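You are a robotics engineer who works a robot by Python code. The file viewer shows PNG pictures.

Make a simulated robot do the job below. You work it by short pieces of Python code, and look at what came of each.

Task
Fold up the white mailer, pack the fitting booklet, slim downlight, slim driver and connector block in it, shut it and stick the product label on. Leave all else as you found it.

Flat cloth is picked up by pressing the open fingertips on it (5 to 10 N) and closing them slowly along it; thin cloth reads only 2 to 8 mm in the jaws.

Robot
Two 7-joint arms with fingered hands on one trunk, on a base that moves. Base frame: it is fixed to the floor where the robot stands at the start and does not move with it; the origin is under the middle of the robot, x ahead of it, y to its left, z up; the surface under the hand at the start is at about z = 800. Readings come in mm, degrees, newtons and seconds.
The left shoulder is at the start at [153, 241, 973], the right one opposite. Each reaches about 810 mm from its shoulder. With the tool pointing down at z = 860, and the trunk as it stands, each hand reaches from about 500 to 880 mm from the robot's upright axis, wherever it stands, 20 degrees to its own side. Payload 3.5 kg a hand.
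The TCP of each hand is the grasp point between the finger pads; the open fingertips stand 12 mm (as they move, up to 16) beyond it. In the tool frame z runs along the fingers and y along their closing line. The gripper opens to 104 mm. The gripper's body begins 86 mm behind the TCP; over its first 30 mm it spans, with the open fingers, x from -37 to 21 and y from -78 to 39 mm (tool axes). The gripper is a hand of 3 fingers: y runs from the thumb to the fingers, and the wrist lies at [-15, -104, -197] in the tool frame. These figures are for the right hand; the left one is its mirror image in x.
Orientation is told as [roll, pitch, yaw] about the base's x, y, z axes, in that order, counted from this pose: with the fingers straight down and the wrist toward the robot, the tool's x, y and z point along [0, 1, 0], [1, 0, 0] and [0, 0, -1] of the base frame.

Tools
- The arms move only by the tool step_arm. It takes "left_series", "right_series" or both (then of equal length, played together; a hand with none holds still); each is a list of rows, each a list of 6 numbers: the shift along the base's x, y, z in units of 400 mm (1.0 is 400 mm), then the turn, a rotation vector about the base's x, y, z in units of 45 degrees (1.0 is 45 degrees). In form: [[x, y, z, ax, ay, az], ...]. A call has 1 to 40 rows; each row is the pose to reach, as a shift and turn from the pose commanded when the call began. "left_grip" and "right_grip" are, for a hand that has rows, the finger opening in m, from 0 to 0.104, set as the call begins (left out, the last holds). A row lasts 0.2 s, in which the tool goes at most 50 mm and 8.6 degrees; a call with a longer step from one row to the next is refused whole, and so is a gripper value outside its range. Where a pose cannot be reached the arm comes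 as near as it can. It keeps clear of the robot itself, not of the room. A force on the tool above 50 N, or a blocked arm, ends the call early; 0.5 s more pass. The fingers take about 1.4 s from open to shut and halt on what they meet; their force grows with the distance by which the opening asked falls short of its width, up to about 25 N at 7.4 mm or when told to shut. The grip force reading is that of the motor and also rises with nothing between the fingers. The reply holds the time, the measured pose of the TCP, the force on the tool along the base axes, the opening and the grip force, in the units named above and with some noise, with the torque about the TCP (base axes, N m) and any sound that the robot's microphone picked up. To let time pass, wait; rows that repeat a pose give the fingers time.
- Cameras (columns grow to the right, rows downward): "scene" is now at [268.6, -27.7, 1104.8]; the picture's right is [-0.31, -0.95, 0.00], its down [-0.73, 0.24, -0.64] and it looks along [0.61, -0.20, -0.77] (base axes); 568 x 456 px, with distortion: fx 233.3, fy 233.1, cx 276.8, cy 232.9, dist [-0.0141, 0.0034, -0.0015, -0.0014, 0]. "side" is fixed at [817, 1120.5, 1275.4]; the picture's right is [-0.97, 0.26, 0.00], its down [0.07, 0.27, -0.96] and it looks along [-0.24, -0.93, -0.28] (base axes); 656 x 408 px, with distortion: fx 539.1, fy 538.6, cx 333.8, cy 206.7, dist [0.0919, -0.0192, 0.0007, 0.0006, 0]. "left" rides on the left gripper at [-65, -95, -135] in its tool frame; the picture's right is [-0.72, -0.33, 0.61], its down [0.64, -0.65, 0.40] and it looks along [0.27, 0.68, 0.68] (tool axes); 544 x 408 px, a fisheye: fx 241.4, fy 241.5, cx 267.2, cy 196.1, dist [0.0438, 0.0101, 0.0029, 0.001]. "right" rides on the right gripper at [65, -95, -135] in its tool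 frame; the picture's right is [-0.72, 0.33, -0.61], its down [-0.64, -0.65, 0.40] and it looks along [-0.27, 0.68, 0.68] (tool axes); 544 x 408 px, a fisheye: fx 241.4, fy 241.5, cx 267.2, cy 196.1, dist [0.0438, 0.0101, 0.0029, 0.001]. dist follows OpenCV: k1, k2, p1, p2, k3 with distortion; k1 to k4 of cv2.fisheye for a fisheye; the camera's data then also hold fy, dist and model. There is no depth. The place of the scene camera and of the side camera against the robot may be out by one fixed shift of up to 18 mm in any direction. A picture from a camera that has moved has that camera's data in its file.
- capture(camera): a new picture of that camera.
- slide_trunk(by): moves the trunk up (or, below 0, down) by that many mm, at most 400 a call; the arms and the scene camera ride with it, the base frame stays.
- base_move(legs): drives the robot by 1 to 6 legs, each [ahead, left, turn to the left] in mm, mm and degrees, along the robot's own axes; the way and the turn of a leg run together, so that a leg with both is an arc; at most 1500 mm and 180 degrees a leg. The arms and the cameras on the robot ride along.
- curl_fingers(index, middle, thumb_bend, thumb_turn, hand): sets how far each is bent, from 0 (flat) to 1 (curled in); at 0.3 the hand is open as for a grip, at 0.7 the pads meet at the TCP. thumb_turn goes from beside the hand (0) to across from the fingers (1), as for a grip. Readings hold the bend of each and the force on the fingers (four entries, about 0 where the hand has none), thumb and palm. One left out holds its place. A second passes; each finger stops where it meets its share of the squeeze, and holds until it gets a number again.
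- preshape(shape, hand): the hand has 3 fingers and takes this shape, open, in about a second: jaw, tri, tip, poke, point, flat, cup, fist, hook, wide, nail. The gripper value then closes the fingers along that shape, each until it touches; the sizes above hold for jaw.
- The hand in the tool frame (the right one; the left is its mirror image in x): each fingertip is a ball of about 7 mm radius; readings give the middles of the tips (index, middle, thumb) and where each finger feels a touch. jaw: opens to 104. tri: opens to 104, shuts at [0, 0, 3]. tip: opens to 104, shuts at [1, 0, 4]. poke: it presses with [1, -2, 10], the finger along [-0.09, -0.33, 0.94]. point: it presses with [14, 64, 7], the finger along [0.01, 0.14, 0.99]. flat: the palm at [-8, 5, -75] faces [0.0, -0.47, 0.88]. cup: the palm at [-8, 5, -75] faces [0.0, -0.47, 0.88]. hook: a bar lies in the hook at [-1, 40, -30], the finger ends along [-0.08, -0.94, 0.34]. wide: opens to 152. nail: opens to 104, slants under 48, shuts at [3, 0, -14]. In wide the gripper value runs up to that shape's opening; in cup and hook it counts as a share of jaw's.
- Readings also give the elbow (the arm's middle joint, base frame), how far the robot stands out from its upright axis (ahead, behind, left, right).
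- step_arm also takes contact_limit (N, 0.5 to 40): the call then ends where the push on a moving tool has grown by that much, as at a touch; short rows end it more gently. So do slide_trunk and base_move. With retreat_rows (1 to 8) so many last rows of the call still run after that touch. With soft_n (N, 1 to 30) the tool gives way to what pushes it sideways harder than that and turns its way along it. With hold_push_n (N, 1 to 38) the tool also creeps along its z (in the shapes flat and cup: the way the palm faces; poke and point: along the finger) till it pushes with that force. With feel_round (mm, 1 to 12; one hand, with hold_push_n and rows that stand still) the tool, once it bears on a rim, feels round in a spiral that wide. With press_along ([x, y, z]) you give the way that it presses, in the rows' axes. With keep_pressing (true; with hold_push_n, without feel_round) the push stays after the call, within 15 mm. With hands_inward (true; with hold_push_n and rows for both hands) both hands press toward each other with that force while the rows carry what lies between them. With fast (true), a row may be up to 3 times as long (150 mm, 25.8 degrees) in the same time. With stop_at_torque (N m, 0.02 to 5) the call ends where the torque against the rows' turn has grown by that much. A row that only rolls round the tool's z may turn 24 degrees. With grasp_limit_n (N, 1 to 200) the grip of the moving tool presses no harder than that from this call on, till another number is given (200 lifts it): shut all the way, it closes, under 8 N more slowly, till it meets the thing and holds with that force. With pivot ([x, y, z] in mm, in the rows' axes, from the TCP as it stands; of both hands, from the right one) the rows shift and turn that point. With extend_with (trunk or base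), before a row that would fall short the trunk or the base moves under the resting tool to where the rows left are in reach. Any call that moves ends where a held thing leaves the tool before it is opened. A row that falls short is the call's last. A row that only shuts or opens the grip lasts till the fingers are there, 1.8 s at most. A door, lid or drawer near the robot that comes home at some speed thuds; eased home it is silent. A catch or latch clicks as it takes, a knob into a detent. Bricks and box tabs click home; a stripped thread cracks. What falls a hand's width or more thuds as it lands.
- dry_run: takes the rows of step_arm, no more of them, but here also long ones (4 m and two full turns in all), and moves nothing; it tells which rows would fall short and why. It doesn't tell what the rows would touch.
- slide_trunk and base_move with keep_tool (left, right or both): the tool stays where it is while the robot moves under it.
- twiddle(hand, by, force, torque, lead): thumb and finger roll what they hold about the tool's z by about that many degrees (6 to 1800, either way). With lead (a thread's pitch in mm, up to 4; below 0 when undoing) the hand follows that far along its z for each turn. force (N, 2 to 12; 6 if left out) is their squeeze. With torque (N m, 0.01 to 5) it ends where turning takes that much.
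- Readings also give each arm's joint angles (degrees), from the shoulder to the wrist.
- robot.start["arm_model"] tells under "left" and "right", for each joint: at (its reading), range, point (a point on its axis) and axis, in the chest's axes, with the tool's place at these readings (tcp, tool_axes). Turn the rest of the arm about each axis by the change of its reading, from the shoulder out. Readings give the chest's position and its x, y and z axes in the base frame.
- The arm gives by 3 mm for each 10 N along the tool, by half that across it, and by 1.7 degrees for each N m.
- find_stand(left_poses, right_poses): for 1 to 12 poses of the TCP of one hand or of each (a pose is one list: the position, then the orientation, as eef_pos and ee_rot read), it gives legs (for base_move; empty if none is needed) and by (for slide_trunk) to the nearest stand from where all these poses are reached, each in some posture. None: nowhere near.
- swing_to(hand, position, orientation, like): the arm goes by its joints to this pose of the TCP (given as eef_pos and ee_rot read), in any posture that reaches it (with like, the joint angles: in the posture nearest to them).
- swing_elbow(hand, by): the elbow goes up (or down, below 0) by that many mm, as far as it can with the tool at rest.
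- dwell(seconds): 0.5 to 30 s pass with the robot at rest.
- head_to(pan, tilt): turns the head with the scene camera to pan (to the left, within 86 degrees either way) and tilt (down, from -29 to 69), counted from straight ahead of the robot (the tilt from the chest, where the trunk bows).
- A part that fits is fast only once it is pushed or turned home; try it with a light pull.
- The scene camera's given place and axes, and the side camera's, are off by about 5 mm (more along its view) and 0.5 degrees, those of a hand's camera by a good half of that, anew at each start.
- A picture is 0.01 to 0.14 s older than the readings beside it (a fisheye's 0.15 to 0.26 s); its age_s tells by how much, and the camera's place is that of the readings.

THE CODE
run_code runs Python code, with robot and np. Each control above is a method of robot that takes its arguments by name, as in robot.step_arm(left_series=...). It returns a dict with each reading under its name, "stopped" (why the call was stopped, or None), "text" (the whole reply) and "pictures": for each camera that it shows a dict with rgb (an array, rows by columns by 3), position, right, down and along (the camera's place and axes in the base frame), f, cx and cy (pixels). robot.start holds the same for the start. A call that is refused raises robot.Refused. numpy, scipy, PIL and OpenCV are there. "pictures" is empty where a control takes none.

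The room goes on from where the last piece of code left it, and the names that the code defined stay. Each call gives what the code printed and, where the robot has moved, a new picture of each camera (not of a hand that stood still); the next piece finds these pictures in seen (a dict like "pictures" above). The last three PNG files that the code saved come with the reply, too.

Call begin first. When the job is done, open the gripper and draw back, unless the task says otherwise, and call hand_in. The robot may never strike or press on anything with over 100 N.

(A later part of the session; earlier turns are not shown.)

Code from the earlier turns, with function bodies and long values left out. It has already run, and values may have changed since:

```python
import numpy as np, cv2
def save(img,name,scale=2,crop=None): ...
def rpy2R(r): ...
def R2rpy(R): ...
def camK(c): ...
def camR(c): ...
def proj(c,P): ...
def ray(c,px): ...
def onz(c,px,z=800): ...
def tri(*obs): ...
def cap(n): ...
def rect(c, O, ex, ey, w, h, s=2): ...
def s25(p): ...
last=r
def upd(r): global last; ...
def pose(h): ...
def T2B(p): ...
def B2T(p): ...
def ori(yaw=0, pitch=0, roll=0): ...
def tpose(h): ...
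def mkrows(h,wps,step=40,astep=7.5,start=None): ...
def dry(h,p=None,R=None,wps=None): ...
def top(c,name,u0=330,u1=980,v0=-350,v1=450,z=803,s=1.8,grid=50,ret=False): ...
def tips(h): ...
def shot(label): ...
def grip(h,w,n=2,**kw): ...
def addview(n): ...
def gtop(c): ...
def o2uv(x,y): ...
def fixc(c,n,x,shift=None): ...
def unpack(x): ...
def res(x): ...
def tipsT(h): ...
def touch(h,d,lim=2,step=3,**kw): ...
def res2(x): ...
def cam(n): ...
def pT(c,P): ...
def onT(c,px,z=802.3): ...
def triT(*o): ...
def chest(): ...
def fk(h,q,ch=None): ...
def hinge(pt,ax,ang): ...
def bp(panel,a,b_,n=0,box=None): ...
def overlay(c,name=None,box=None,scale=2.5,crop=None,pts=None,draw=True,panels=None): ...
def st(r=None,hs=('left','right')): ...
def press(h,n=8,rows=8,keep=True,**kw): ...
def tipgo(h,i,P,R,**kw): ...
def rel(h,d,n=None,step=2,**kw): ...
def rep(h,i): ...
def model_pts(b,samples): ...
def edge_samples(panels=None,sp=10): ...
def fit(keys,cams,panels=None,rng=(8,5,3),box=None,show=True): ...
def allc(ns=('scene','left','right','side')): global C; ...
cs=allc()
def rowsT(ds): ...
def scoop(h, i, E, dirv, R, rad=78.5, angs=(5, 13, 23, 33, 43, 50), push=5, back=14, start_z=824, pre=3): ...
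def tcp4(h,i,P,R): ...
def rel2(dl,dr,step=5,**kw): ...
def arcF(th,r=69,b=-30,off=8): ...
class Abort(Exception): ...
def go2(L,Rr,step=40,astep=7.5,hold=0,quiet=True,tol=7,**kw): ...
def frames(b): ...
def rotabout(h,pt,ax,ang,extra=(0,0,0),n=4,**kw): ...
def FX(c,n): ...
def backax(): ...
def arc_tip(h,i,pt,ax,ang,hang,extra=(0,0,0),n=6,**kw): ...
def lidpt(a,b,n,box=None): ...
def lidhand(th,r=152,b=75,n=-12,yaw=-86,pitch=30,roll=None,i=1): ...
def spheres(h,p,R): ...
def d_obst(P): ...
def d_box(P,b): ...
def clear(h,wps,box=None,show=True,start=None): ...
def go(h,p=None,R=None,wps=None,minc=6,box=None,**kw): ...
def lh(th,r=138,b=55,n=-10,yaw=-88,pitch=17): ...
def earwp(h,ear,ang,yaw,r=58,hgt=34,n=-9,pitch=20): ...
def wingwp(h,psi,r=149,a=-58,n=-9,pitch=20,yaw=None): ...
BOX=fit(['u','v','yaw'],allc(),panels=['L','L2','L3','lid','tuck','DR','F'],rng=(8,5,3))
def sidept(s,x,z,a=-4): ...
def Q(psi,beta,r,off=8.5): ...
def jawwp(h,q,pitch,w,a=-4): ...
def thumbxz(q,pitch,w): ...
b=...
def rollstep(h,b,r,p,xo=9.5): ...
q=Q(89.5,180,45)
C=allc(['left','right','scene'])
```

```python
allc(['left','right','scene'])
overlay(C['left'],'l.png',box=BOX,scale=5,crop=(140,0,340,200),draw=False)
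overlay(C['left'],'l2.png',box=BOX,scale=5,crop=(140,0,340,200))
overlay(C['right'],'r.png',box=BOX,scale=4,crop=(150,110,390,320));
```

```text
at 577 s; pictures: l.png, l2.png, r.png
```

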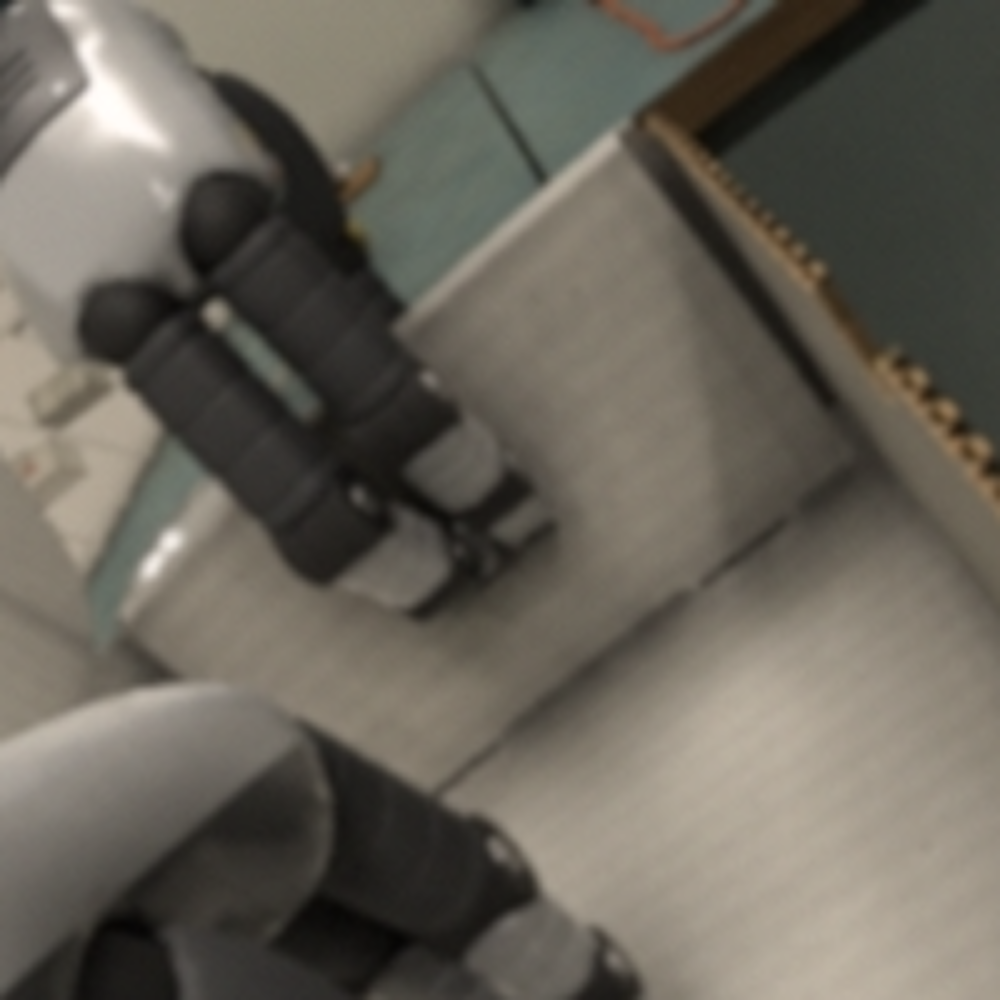

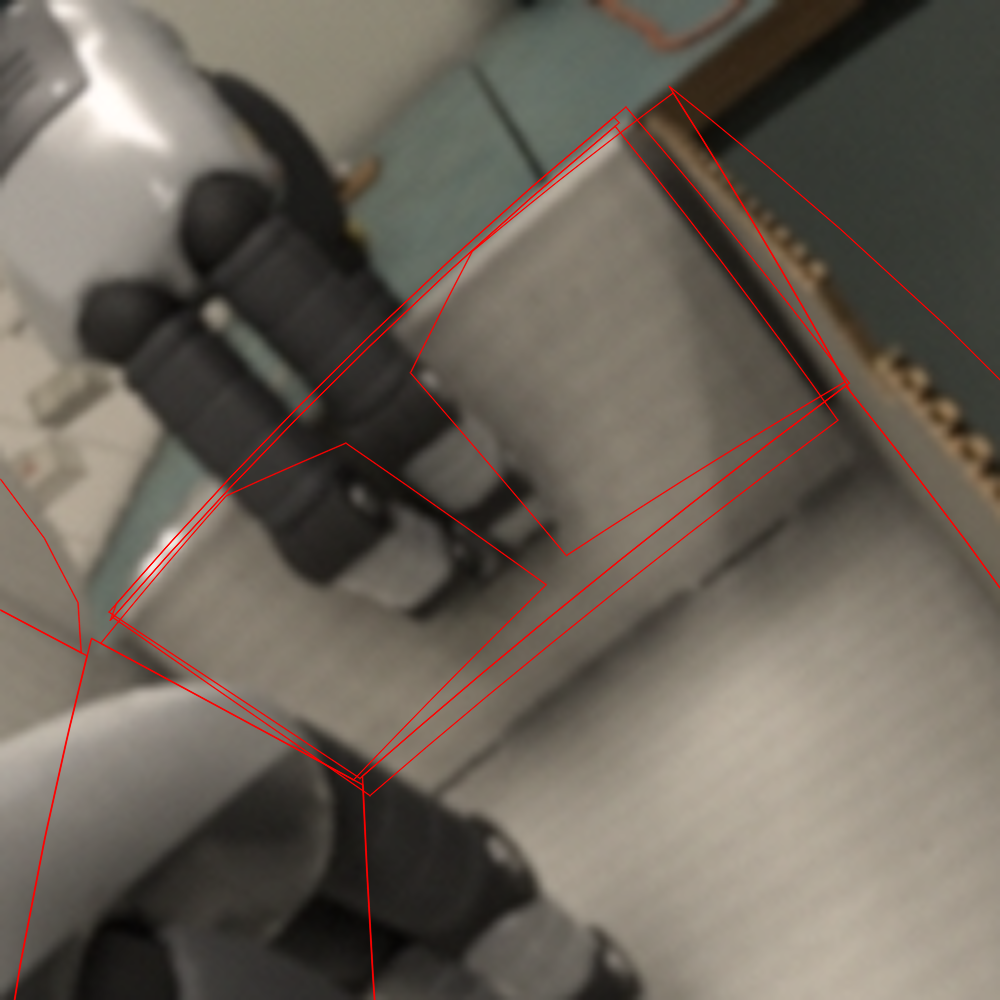

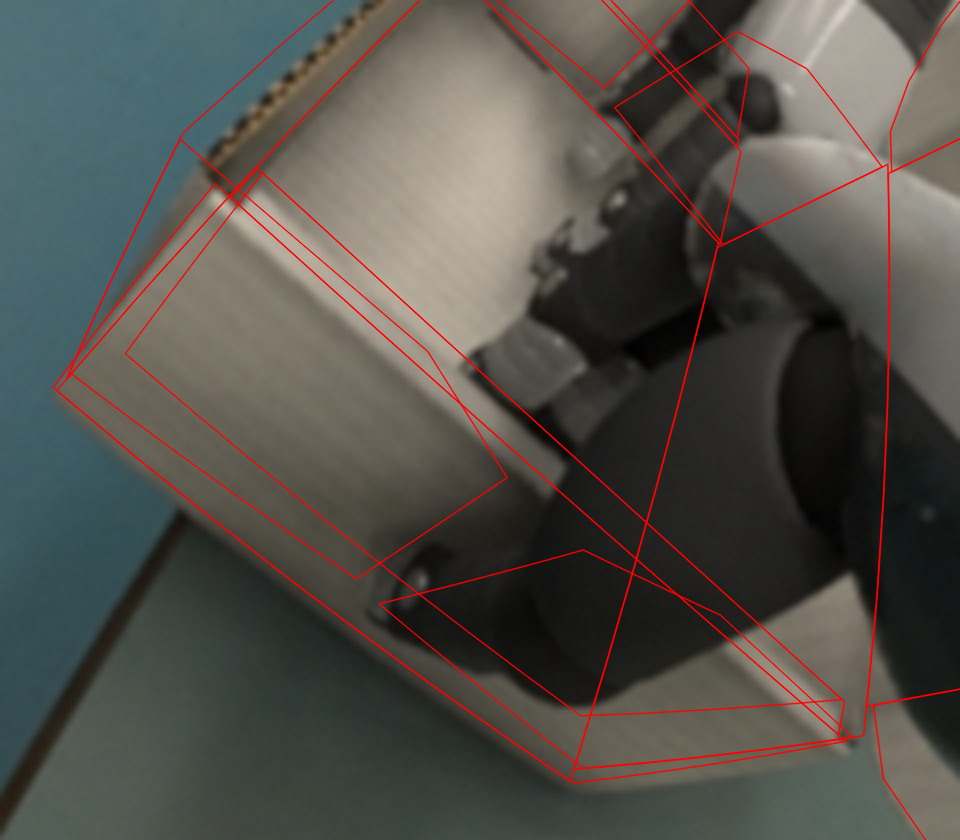

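```python
def snd(r=None):
    r=r or last
    return [l for l in r['text'].split('\n') if any(w in l.lower() for w in ('sound','heard','click'))]
for i in range(3):
    r=rel('right',[0,0,2],n=2); st(r,('right',)); print(np.round(tipsT('right'),1).tolist())
    if r['right_ft_force'][2]<-5: break
```

```text
R [368.4 -80.  845.9] z [0.01, 0.01, -1.0] y [0.01, 1.0, 0.01] F [1.7 1.2 4.8] w 18.8 ff [15.1, 7.3, 0.1, 0.0, 20.7, 0.0] elb [214, -408, 1062] q [85, 32, -87, 102, 98, -56, -39]
[[363.1, -63.9, 842.7], [380.2, -63.6, 842.2], [369.0, -94.1, 844.2]]
R [368.3 -81.7 844.8] z [0.01, 0.01, -1.0] y [0.01, 1.0, 0.01] F [3.  0.7 0.3] w 18.8 ff [13.4, 6.9, 0.1, 0.0, 19.6, 0.0] elb [211, -406, 1062] q [85, 32, -87, 103, 98, -56, -38]
[[363.0, -65.6, 841.6], [379.5, -65.1, 841.6], [369.6, -94.8, 843.0]]
R [368.8 -81.2 843.6] z [0.0, -0.0, -1.0] y [0.01, 1.0, -0.0] F [ 1.7  0.6 -0.6] w 18.0 ff [12.2, 5.9, 0.0, 0.0, 18.7, 0.1] elb [211, -406, 1062] q [85, 32, -87, 103, 98, -57, -38]
[[363.6, -66.4, 840.4], [380.0, -67.0, 841.8], [370.1, -94.3, 841.9]]
at 580 s; pictures: scene, side
```

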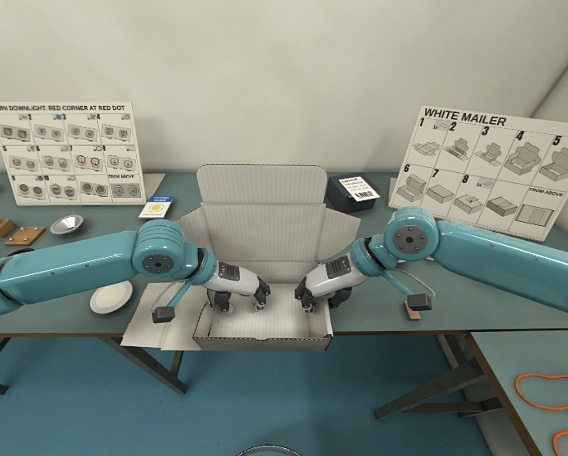

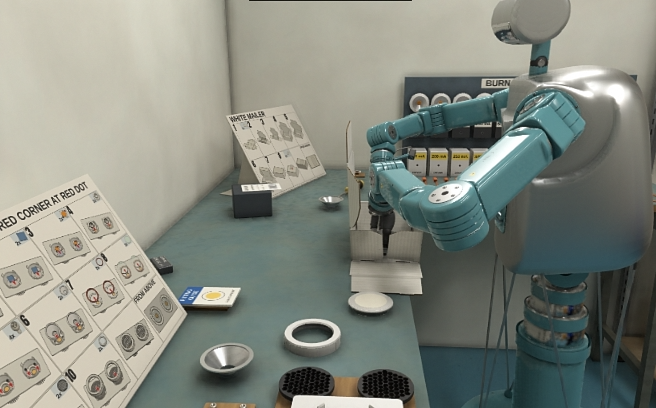

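```python
r=grip('right',0,4); st(r,('right',)); print(np.round(tipsT('right'),1).tolist())
for i in range(3):
    r=rel('right',[0,0,1.5],n=3); st(r); print(np.round(tipsT('right'),1).tolist())
    if r['right_ft_force'][2]<-6 or r['right_grip_width']<13: break
allc(['left','right'])
overlay(C['left'],'l2.png',box=BOX,scale=5,crop=(140,0,340,200),panels=['base','R','R3'])
overlay(C['right'],'r.png',box=BOX,scale=4,crop=(150,110,390,320),panels=['base','R','R2']);
```

```text
R [368.4 -81.3 844. ] z [0.0, 0.0, -1.0] y [0.01, 1.0, 0.0] F [ 0.6 -1.6  0.6] w 15.9 ff [10.7, 5.1, 0.1, 0.0, 17.9, 0.0] elb [210, -409, 1060] q [85, 32, -87, 103, 98, -57, -38]
[[363.8, -67.7, 840.4], [380.1, -68.0, 842.9], [369.8, -94.4, 842.3]]
L [386.2  76.1 814.8] z [0.0, 0.0, -1.0] y [0.17, -0.98, -0.0] F [-0.8 -0.1 18.4] w 39.0 ff [13.9, 0.0, 0.0, 0.1, 4.1, 0.0] elb [284, 444, 1009] q [59, 54, -65, 123, 68, -57, -6]
R [367.9 -81.7 845.5] z [0.0, -0.0, -1.0] y [0.01, 1.0, -0.0] F [ 0.3 -2.8 -0.9] w 15.2 ff [9.8, 4.3, 0.0, 0.1, 17.5, 0.0] elb [212, -409, 1060] q [85, 32, -87, 103, 98, -57, -38]
[[362.5, -68.3, 842.0], [379.2, -69.1, 843.7], [368.1, -93.7, 843.3]]
L [385.6  76.1 814.9] z [-0.0, -0.0, -1.0] y [0.17, -0.99, 0.0] F [-2.   2.4 18. ] w 42.4 ff [16.2, 0.3, 0.1, 0.0, 1.8, 0.0] elb [287, 444, 1008] q [58, 54, -65, 123, 68, -56, -6]
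R [369.3 -83.7 846.7] z [0.0, -0.0, -1.0] y [0.01, 1.0, -0.0] F [ 2.3 -4.2 -0.9] w 10.4 ff [10.2, 4.1, 0.0, 0.0, 19.0, 0.0] elb [213, -410, 1060] q [86, 32, -87, 103, 98, -57, -38]
[[363.1, -74.2, 843.9], [379.5, -72.3, 844.7], [368.9, -94.5, 845.0]]
at 584 s; pictures: scene, right, side, l2.png, r.png
```

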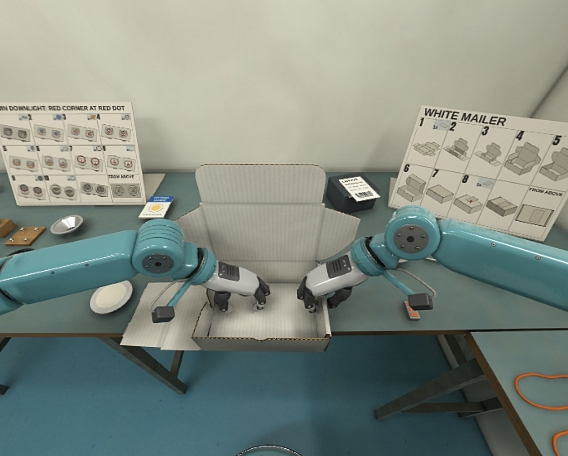

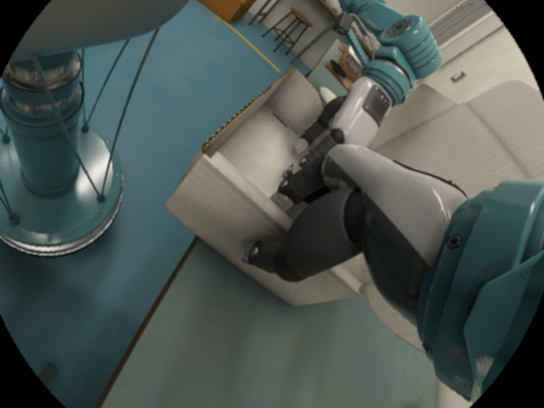

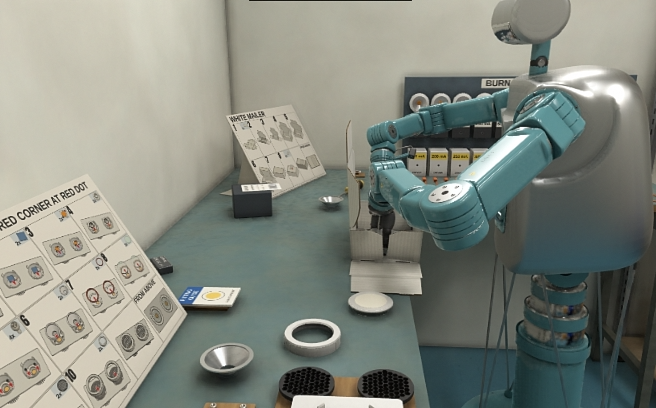

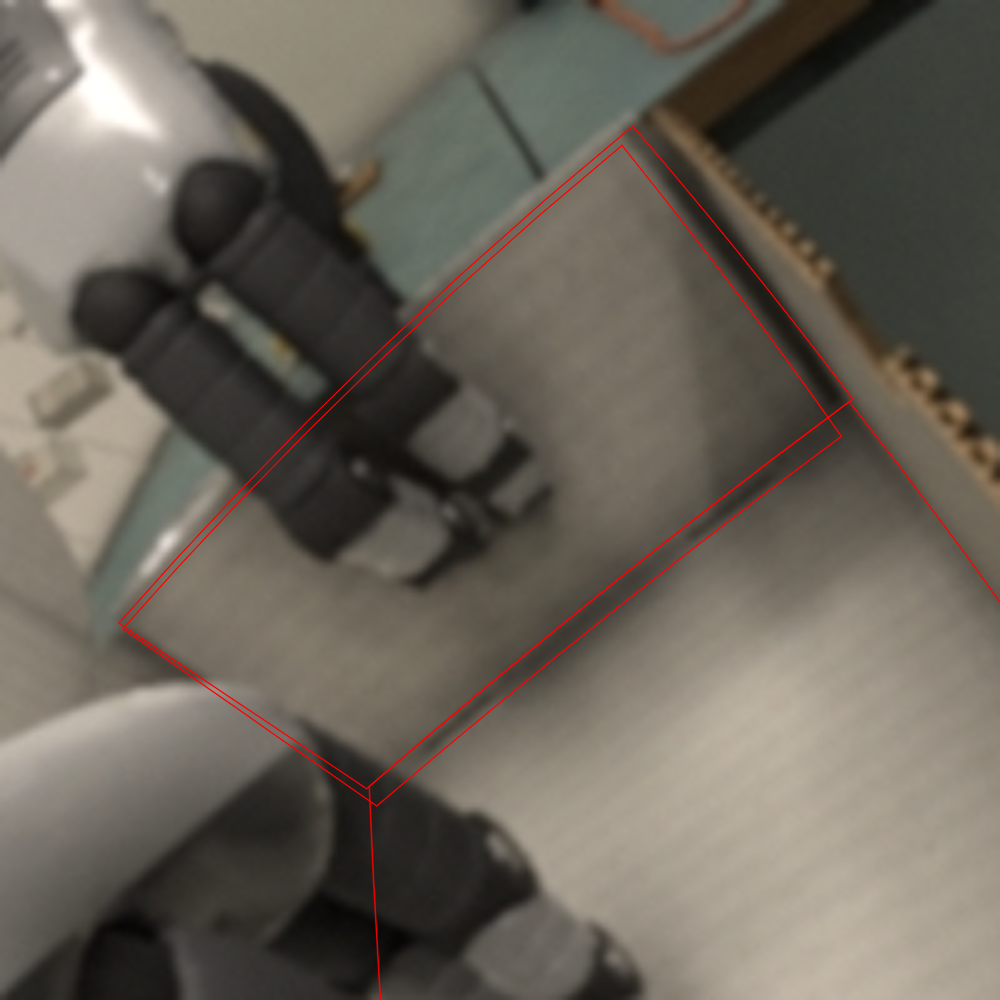

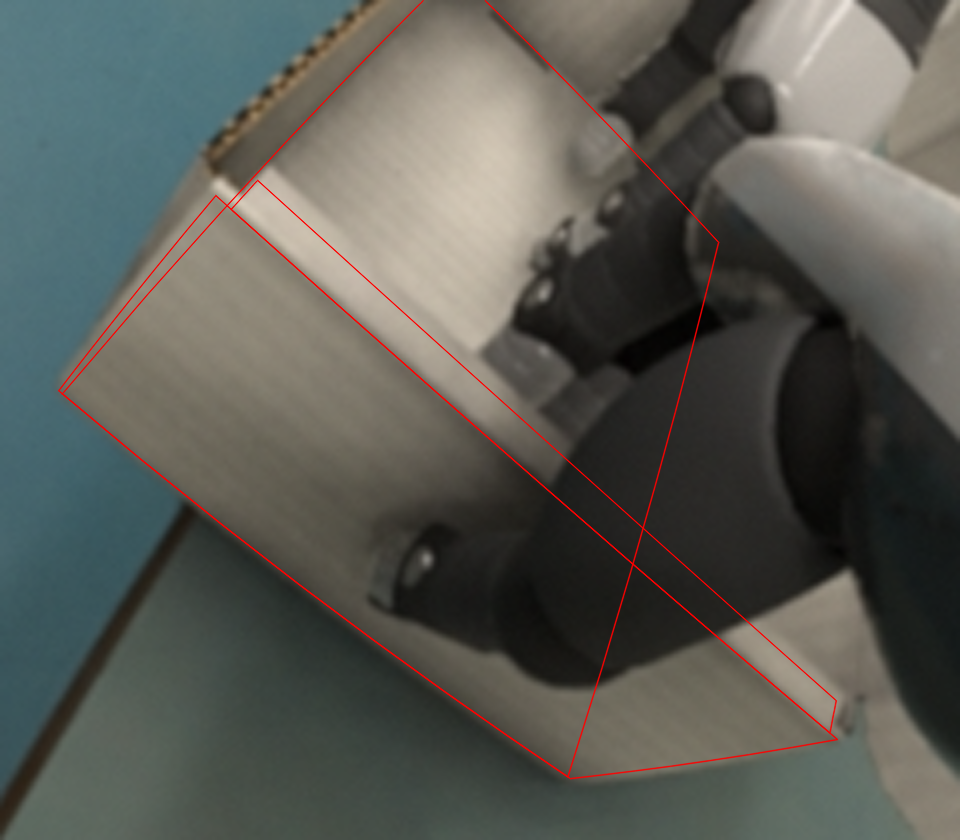

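```python
print(snd())
r=grip('right',0,5); st(r,('right',)); print(np.round(tipsT('right'),1).tolist())
for i in range(3):
    r=rel('right',[0,0,-1.5],n=3); st(r); print(np.round(tipsT('right'),1).tolist())
    if r['right_ft_force'][2]>6: break
allc(['left','right'])
BOX.update(R2=90,R3=90,F=89,B=89)
overlay(C['left'],'l2.png',box=BOX,scale=5,crop=(140,0,340,200),draw=False)
overlay(C['right'],'r.png',box=BOX,scale=4,crop=(150,110,390,320),panels=['base','R','R2']);
```

```text
[]
R [366.7 -82.7 847.9] z [0.0, -0.0, -1.0] y [0.01, 1.0, -0.0] F [ 0.4 -5.4 -1.1] w 6.8 ff [10.2, 5.3, 0.0, 0.1, 20.5, 0.0] elb [213, -410, 1060] q [86, 32, -87, 103, 98, -57, -38]
[[362.9, -72.9, 845.4], [378.0, -73.6, 846.3], [366.2, -92.7, 844.9]]
L [384.1  76.5 815.2] z [-0.0, 0.0, -1.0] y [0.17, -0.99, -0.0] F [-1.9  1.5 17.4] w 41.4 ff [14.3, 0.1, 0.0, 0.0, 3.3, 0.0] elb [285, 445, 1005] q [58, 54, -65, 123, 68, -56, -6]
R [368.1 -83.2 845.5] z [0.0, -0.0, -1.0] y [0.01, 1.0, -0.0] F [-0.7 -4.  -0.3] w 7.4 ff [10.9, 6.0, 0.0, 0.0, 20.6, 0.1] elb [211, -407, 1061] q [85, 32, -87, 103, 98, -57, -38]
[[364.2, -73.4, 843.0], [379.4, -74.2, 843.9], [369.6, -92.5, 843.0]]
L [384.3  76.7 815.5] z [-0.0, 0.01, -1.0] y [0.17, -0.98, -0.01] F [-1.5  1.7 18. ] w 39.8 ff [12.1, 0.0, 0.0, 0.1, 6.1, 0.1] elb [287, 442, 1008] q [59, 54, -65, 123, 68, -57, -6]
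R [368.8 -83.9 845.4] z [0.0, -0.0, -1.0] y [0.01, 1.0, -0.0] F [ 0.5 -2.9  0.3] w 7.1 ff [11.2, 6.1, 0.0, 0.0, 20.8, 0.1] elb [211, -407, 1061] q [85, 32, -87, 103, 98, -57, -38]
[[362.8, -74.2, 842.9], [378.5, -75.0, 843.3], [368.8, -94.0, 843.2]]
L [384.8  75.4 815.7] z [0.0, -0.0, -1.0] y [0.17, -0.99, 0.01] F [-1.8  3.5 18.5] w 38.9 ff [16.0, 0.1, 0.1, 0.1, 2.3, 0.0] elb [283, 446, 1007] q [58, 55, -65, 123, 68, -56, -6]
R [368.8 -83.8 844.9] z [0.01, 0.0, -1.0] y [0.01, 1.0, 0.0] F [ 0.7 -4.8  0.3] w 7.4 ff [11.0, 7.3, 0.1, 0.1, 22.5, 0.0] elb [211, -407, 1061] q [85, 33, -87, 103, 98, -57, -38]
[[361.9, -74.6, 842.5], [379.8, -74.2, 843.4], [368.7, -93.9, 842.7]]
at 588 s; pictures: scene, left, side, l2.png, r.png
```

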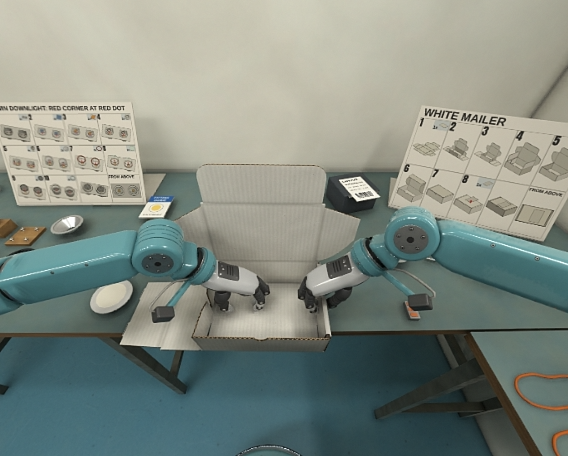

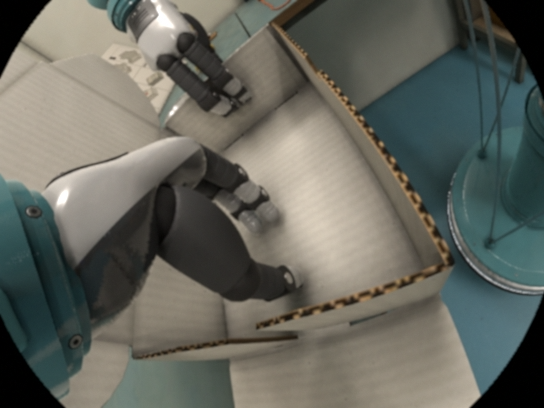

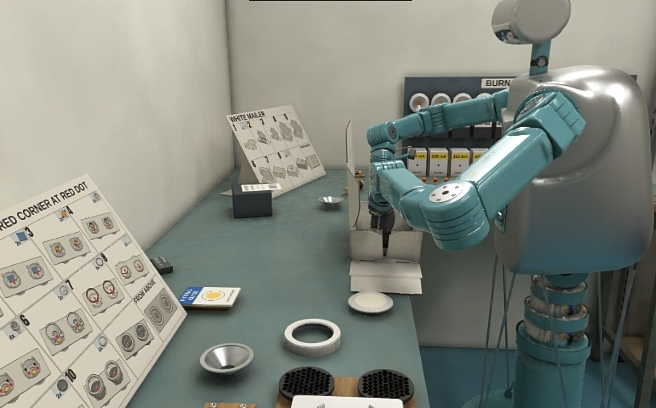

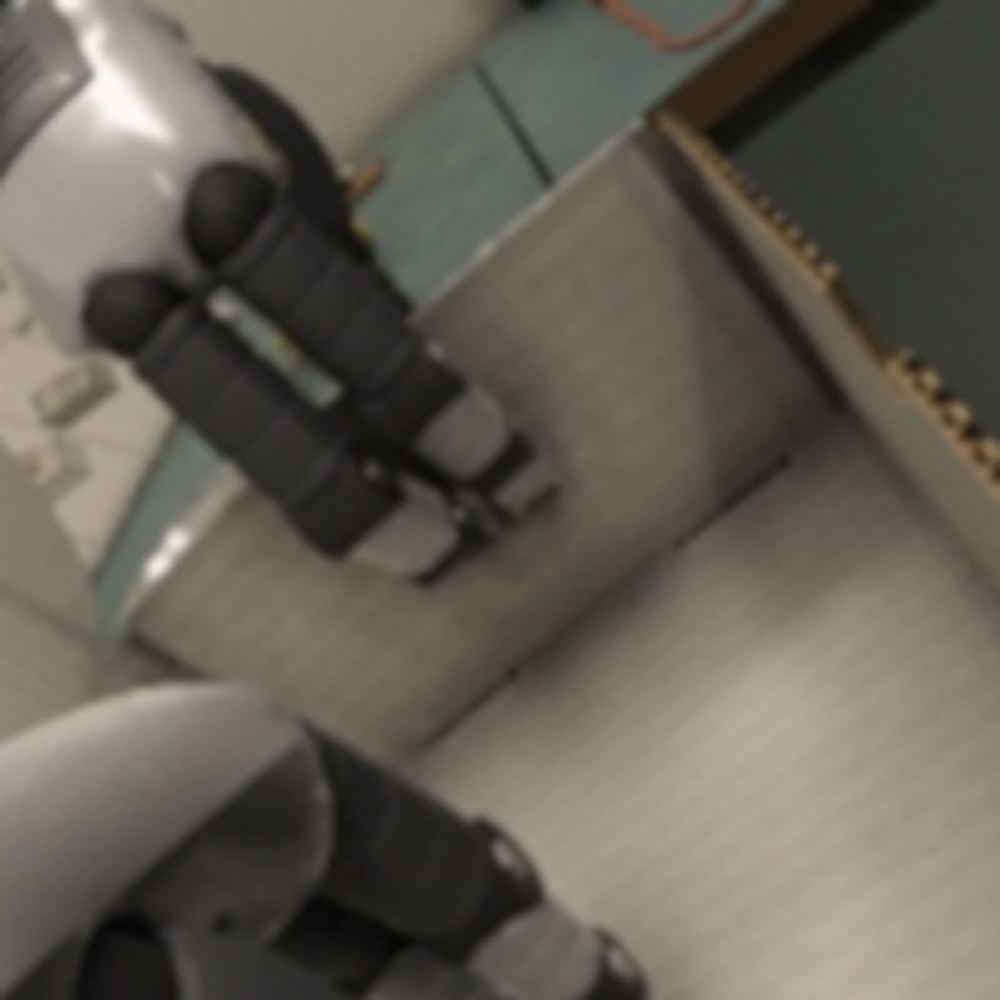

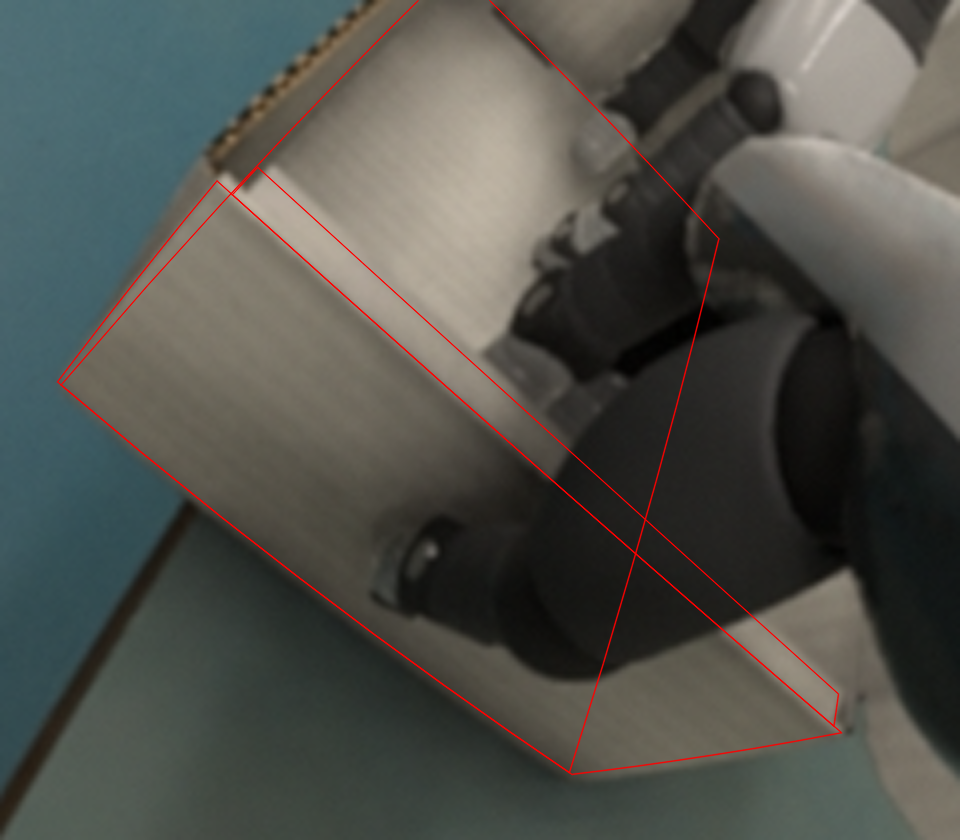

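```python
for i in range(5):
    r=rel('right',[0,0,-1.5],n=3); st(r,('right',)); print(np.round(tipsT('right'),1).tolist())
    if r['right_ft_force'][2]>7: break
print([k for k in r.keys()])
```

```text
R [368.1 -83.5 845.7] z [0.01, 0.0, -1.0] y [0.01, 1.0, 0.0] F [ 0.6 -4.4  0. ] w 7.4 ff [11.1, 7.4, 0.0, 0.0, 23.5, 0.1] elb [211, -407, 1061] q [85, 33, -87, 103, 98, -57, -38]
[[361.2, -74.3, 843.3], [379.1, -73.9, 844.2], [368.0, -93.6, 843.5]]
R [367.9 -83.5 845.4] z [0.01, 0.0, -1.0] y [0.01, 1.0, 0.0] F [ 1.6 -5.4  4.5] w 7.5 ff [11.3, 7.5, 0.0, 0.0, 24.7, 0.1] elb [210, -409, 1062] q [85, 33, -87, 103, 98, -56, -38]
[[361.1, -74.3, 843.0], [379.7, -75.4, 844.6], [367.9, -93.6, 843.2]]
R [367.8 -82.6 845.3] z [0.01, 0.0, -1.0] y [0.01, 1.0, 0.0] F [-2.2 -5.5  6.4] w 8.2 ff [10.1, 8.9, 0.0, 0.0, 25.3, 0.0] elb [212, -408, 1058] q [85, 32, -87, 103, 98, -57, -39]
[[363.2, -73.6, 842.8], [379.9, -74.4, 844.4], [367.7, -92.7, 843.0]]
R [368.  -82.5 845.1] z [0.01, 0.01, -1.0] y [0.01, 1.0, 0.01] F [-3.4 -7.5  9.4] w 8.3 ff [10.0, 8.9, 0.1, 0.0, 26.0, 0.0] elb [209, -407, 1059] q [85, 32, -87, 102, 98, -57, -39]
[[363.4, -73.5, 842.6], [380.1, -74.3, 844.2], [367.9, -92.6, 842.7]]
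['stopped', 'text', 'time', 'left_eef_pos', 'left_ee_rot', 'left_ft_force', 'left_still pressing with', 'left_wrist_torque', 'left_grip_width', 'left_gripper_force', 'left_shape', 'left_bend', 'left_finger forces', 'left_fingertips', 'left_touch', 'left_joint angles', 'left_elbow', 'right_eef_pos', 'right_ee_rot', 'right_ft_force', 'right_wrist_torque', 'right_grip_width', 'right_gripper_force', 'right_shape', 'right_bend', 'right_finger forces', 'right_fingertips', 'right_touch', 'right_joint angles', 'right_elbow', "right joints allow a turn about the tool's z of", 'trunk travel left (down, up)', 'robot x, y, heading', 'stands out', 'chest position', 'chest axes', 'head pan, tilt', 'pictures']
at 592 s; pictures: scene, side
```

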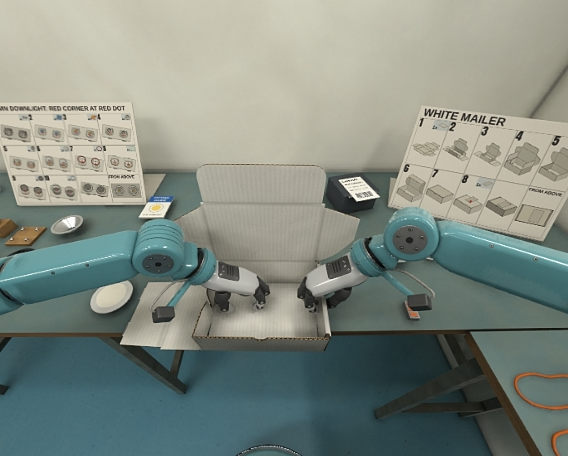

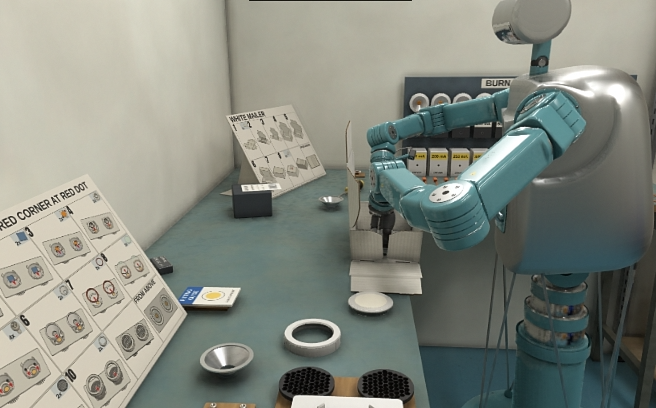

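```python
r=rel('right',[0,-1,3],n=3); st(r,('right',))
for w in (10,14,20,28):
    r=grip('right',w,4); st(r,('right',)); print(np.round(tipsT('right'),1).tolist())
    if w>=20 and r['right_finger forces'][0]+r['right_finger forces'][1]>1.0: break
allc(['left','right'])
overlay(C['left'],'l2.png',box=BOX,scale=5,crop=(140,0,340,200),draw=False)
overlay(C['right'],'r.png',box=BOX,scale=4,crop=(150,110,390,320),panels=['base','R','R2']);
```

```text
R [368.  -82.7 845.5] z [0.01, 0.0, -1.0] y [0.01, 1.0, 0.0] F [ 0.9 -3.7  2.5] w 8.6 ff [10.5, 9.1, 0.1, 0.0, 24.3, 0.0] elb [211, -407, 1062] q [85, 33, -87, 103, 98, -57, -38]
  > heard: click, click
R [368.  -83.1 845.4] z [0.0, 0.0, -1.0] y [0.01, 1.0, 0.0] F [-0.1 -1.3 -0.1] w 12.8 ff [0.6, 0.4, 0.0, 0.1, 2.5, 0.0] elb [209, -408, 1062] q [85, 32, -87, 103, 98, -57, -38]
[[361.5, -72.2, 842.4], [376.9, -72.3, 844.6], [367.0, -95.9, 843.2]]
R [368.  -83.1 845.5] z [0.0, 0.0, -1.0] y [0.01, 1.0, 0.0] F [-0.2  0.2 -0.6] w 13.8 ff [0.2, 0.7, 0.0, 0.0, 0.7, 0.1] elb [209, -408, 1062] q [85, 32, -87, 103, 98, -57, -38]
[[361.9, -71.5, 843.7], [377.6, -72.7, 843.5], [367.4, -96.0, 842.5]]
R [368.  -83.3 845.5] z [0.01, 0.0, -1.0] y [0.01, 1.0, 0.0] F [ 1.1 -1.1 -0.1] w 19.3 ff [0.0, 0.1, 0.0, 0.0, 0.0, 0.0] elb [209, -408, 1062] q [85, 32, -87, 103, 98, -57, -38]
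[[362.7, -66.0, 841.2], [379.2, -65.8, 841.6], [367.8, -99.9, 842.2]]
R [368.  -83.1 845.5] z [0.0, 0.0, -1.0] y [0.01, 1.0, 0.0] F [0.1 1.1 0. ] w 26.9 ff [0.0, 0.1, 0.0, 0.0, 0.1, 0.0] elb [209, -408, 1062] q [85, 32, -87, 103, 98, -57, -38]
[[361.8, -62.1, 840.9], [378.8, -62.2, 842.2], [369.0, -104.6, 842.6]]
at 599 s; pictures: scene, right, side, l2.png, r.png
```

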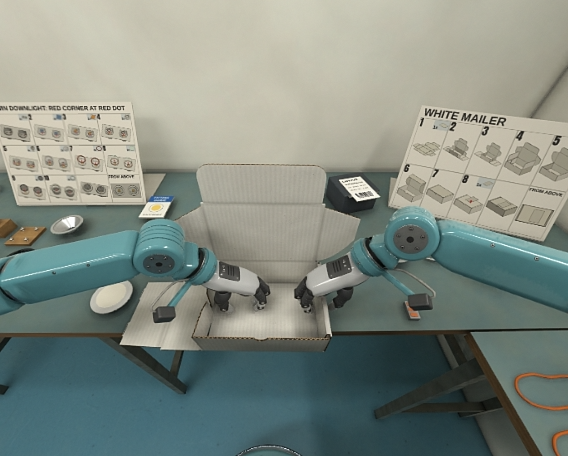

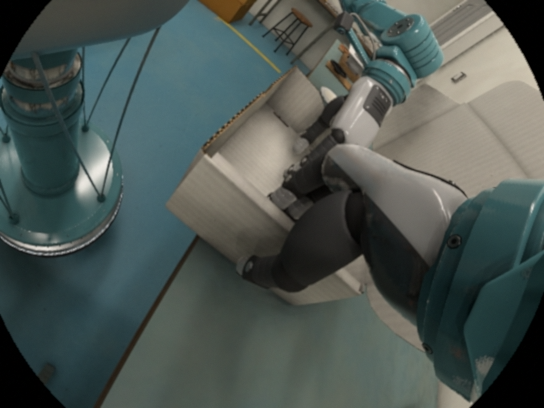

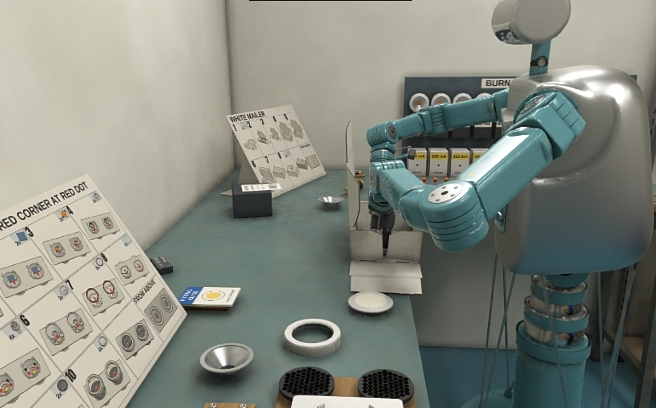

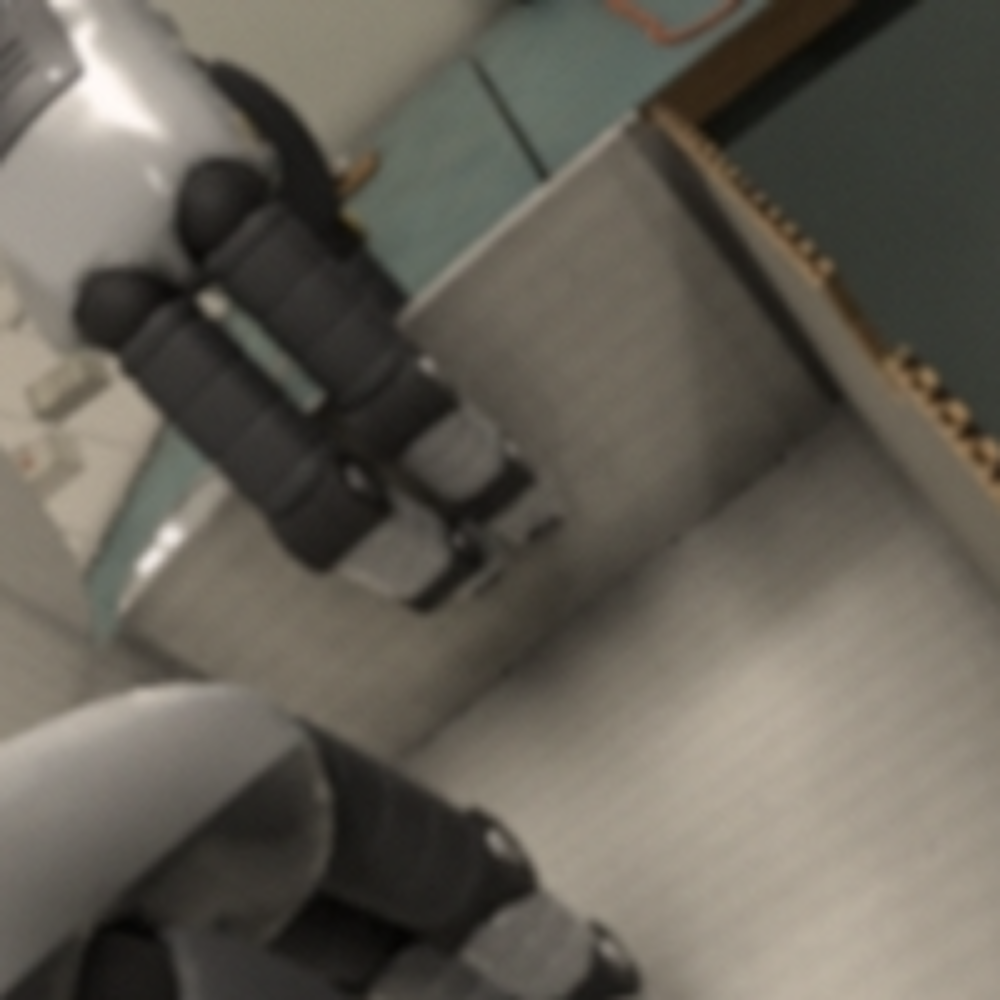

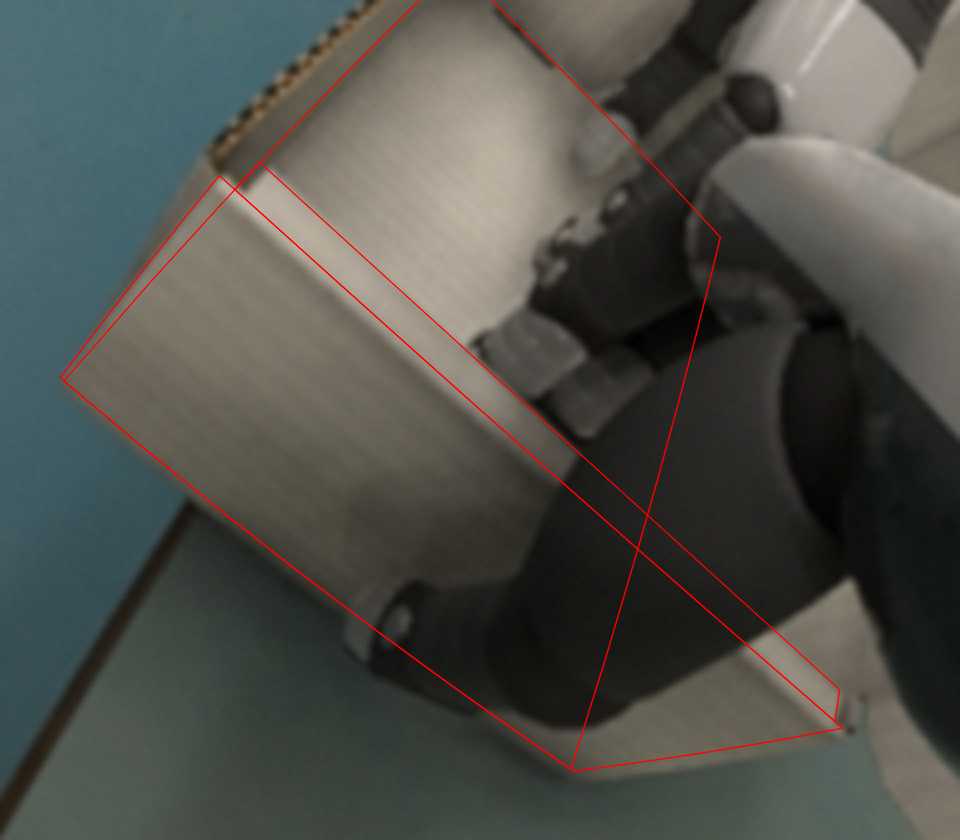

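```python
BOX.update(R=89.5,R2=90,R3=90,F=88.5,B=88.5)
p,R=tpose('right'); go('right',p+[0,0,70],R,step=15,minc=-50,grip=34)
p,R=tpose('left'); go('left',p+[0,0,10],R,step=5,minc=-50)
go('left',p+[0,0,100],R,step=20,minc=-50)
go('left',p+[-10,100,130],ori(-80,0),step=30,box=BOX)
st()
cs=allc()
b=fit(['u','v','yaw','lid','DL','DR'],cs); print(b)
overlay(C['scene'],'s.png',box=b,scale=3.5,crop=(90,140,390,370))
overlay(C['side'],'sd.png',box=b,scale=4,crop=(290,100,470,320))
overlay(C['left'],'l.png',box=b,scale=2);
```

```text
L [385.4  76.9 817. ] z [-0.0, 0.02, -1.0] y [0.17, -0.98, -0.02] F [-1.2 -0.7  0.4] w 41.7 ff [0.1, 0.0, 0.0, 0.1, 0.0, 0.1] elb [286, 441, 1006] q [59, 54, -65, 124, 68, -58, -6]
Traceback (most recent call last):
  File "code88", line 3, in <module>
    p,R=tpose('left'); go('left',p+[0,0,10],R,step=5,minc=-50)
                       ~~^^^^^^^^^^^^^^^^^^^^^^^^^^^^^^^^^^^^^
  File "code59", line 50, in go
    return _go(h,wps=wps,**kw)
  File "code30", line 17, in go
    if not soft and (err>tol or r['stopped']): raise Abort('off target by %.1f'%err)
                                               ^^^^^^^^^^^^^^^^^^^^^^^^^^^^^^^^^^^^^
Abort: off target by 7.7
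at 602 s; pictures: scene, right, side
```

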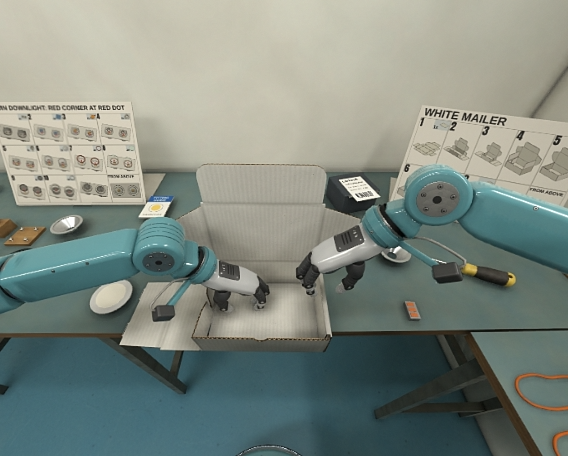

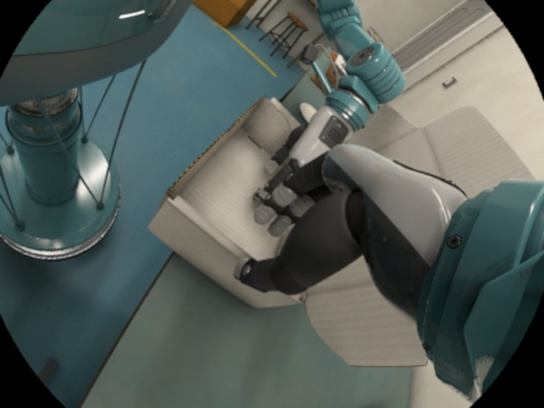

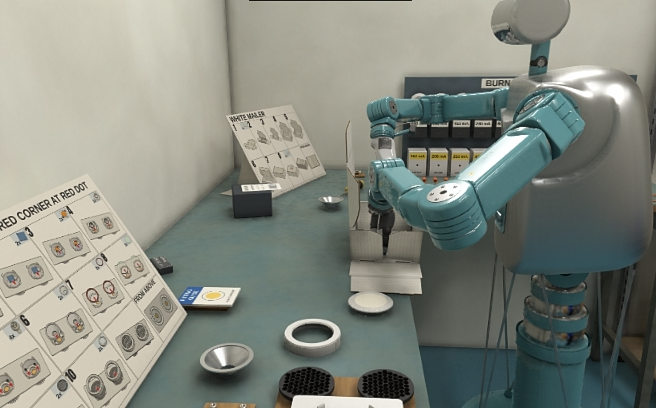

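```python
p,R=tpose('left')
go('left',p+[0,0,100],R,step=20,minc=-50)
go('left',p+[-10,100,130],ori(-80,0),step=30,box=BOX)
st()
cs=allc()
b=fit(['u','v','yaw','lid','DL','DR'],cs); print(b)
overlay(C['scene'],'s.png',box=b,scale=3.5,crop=(90,140,390,370))
overlay(C['side'],'sd.png',box=b,scale=4,crop=(290,100,470,320))
overlay(C['left'],'l.png',box=b,scale=2);
```

```text
L [375.3 176.6 950.3] z [0.0, -0.0, -1.0] y [0.16, -0.99, 0.0] F [-0.2 -0.4  0.8] w 40.6 ff [0.1, 0.1, 0.1, 0.0, 0.0, 0.0] elb [228, 518, 1099] q [66, 78, -49, 132, 100, -64, -18]
R [368.2 -83.9 912. ] z [0.0, 0.0, -1.0] y [0.01, 1.0, 0.0] F [ 0.1  0.  -0.3] w 33.2 ff [0.0, 0.0, 0.0, 0.0, 0.1, 0.1] elb [214, -415, 1090] q [91, 33, -82, 105, 102, -63, -34]
{'u': 375.7, 'v': 32.3, 'yaw': -1.4, 'lid': -1.4, 'DL': 19.6, 'DR': -0.2} n [70, 58, 50, 57] med 0.63
{'u': 375.69466129421346, 'v': 32.30848590360807, 'yaw': -1.4422094146486562, 'F': 88.5, 'B': 88.5, 'lid': -1.4227947612181517, 'tuck': 0, 'FL': 90, 'FR': 90, 'BL': 90, 'BR': 90, 'L': 0, 'R': 89.5, 'L2': 0, 'L3': 0, 'R2': 90, 'R3': 90, 'DL': 19.6248212746079, 'DR': -0.22526700681802822, 'tilt': 0}
at 606 s; pictures: scene, left, side, s.png, sd.png, l.png
```

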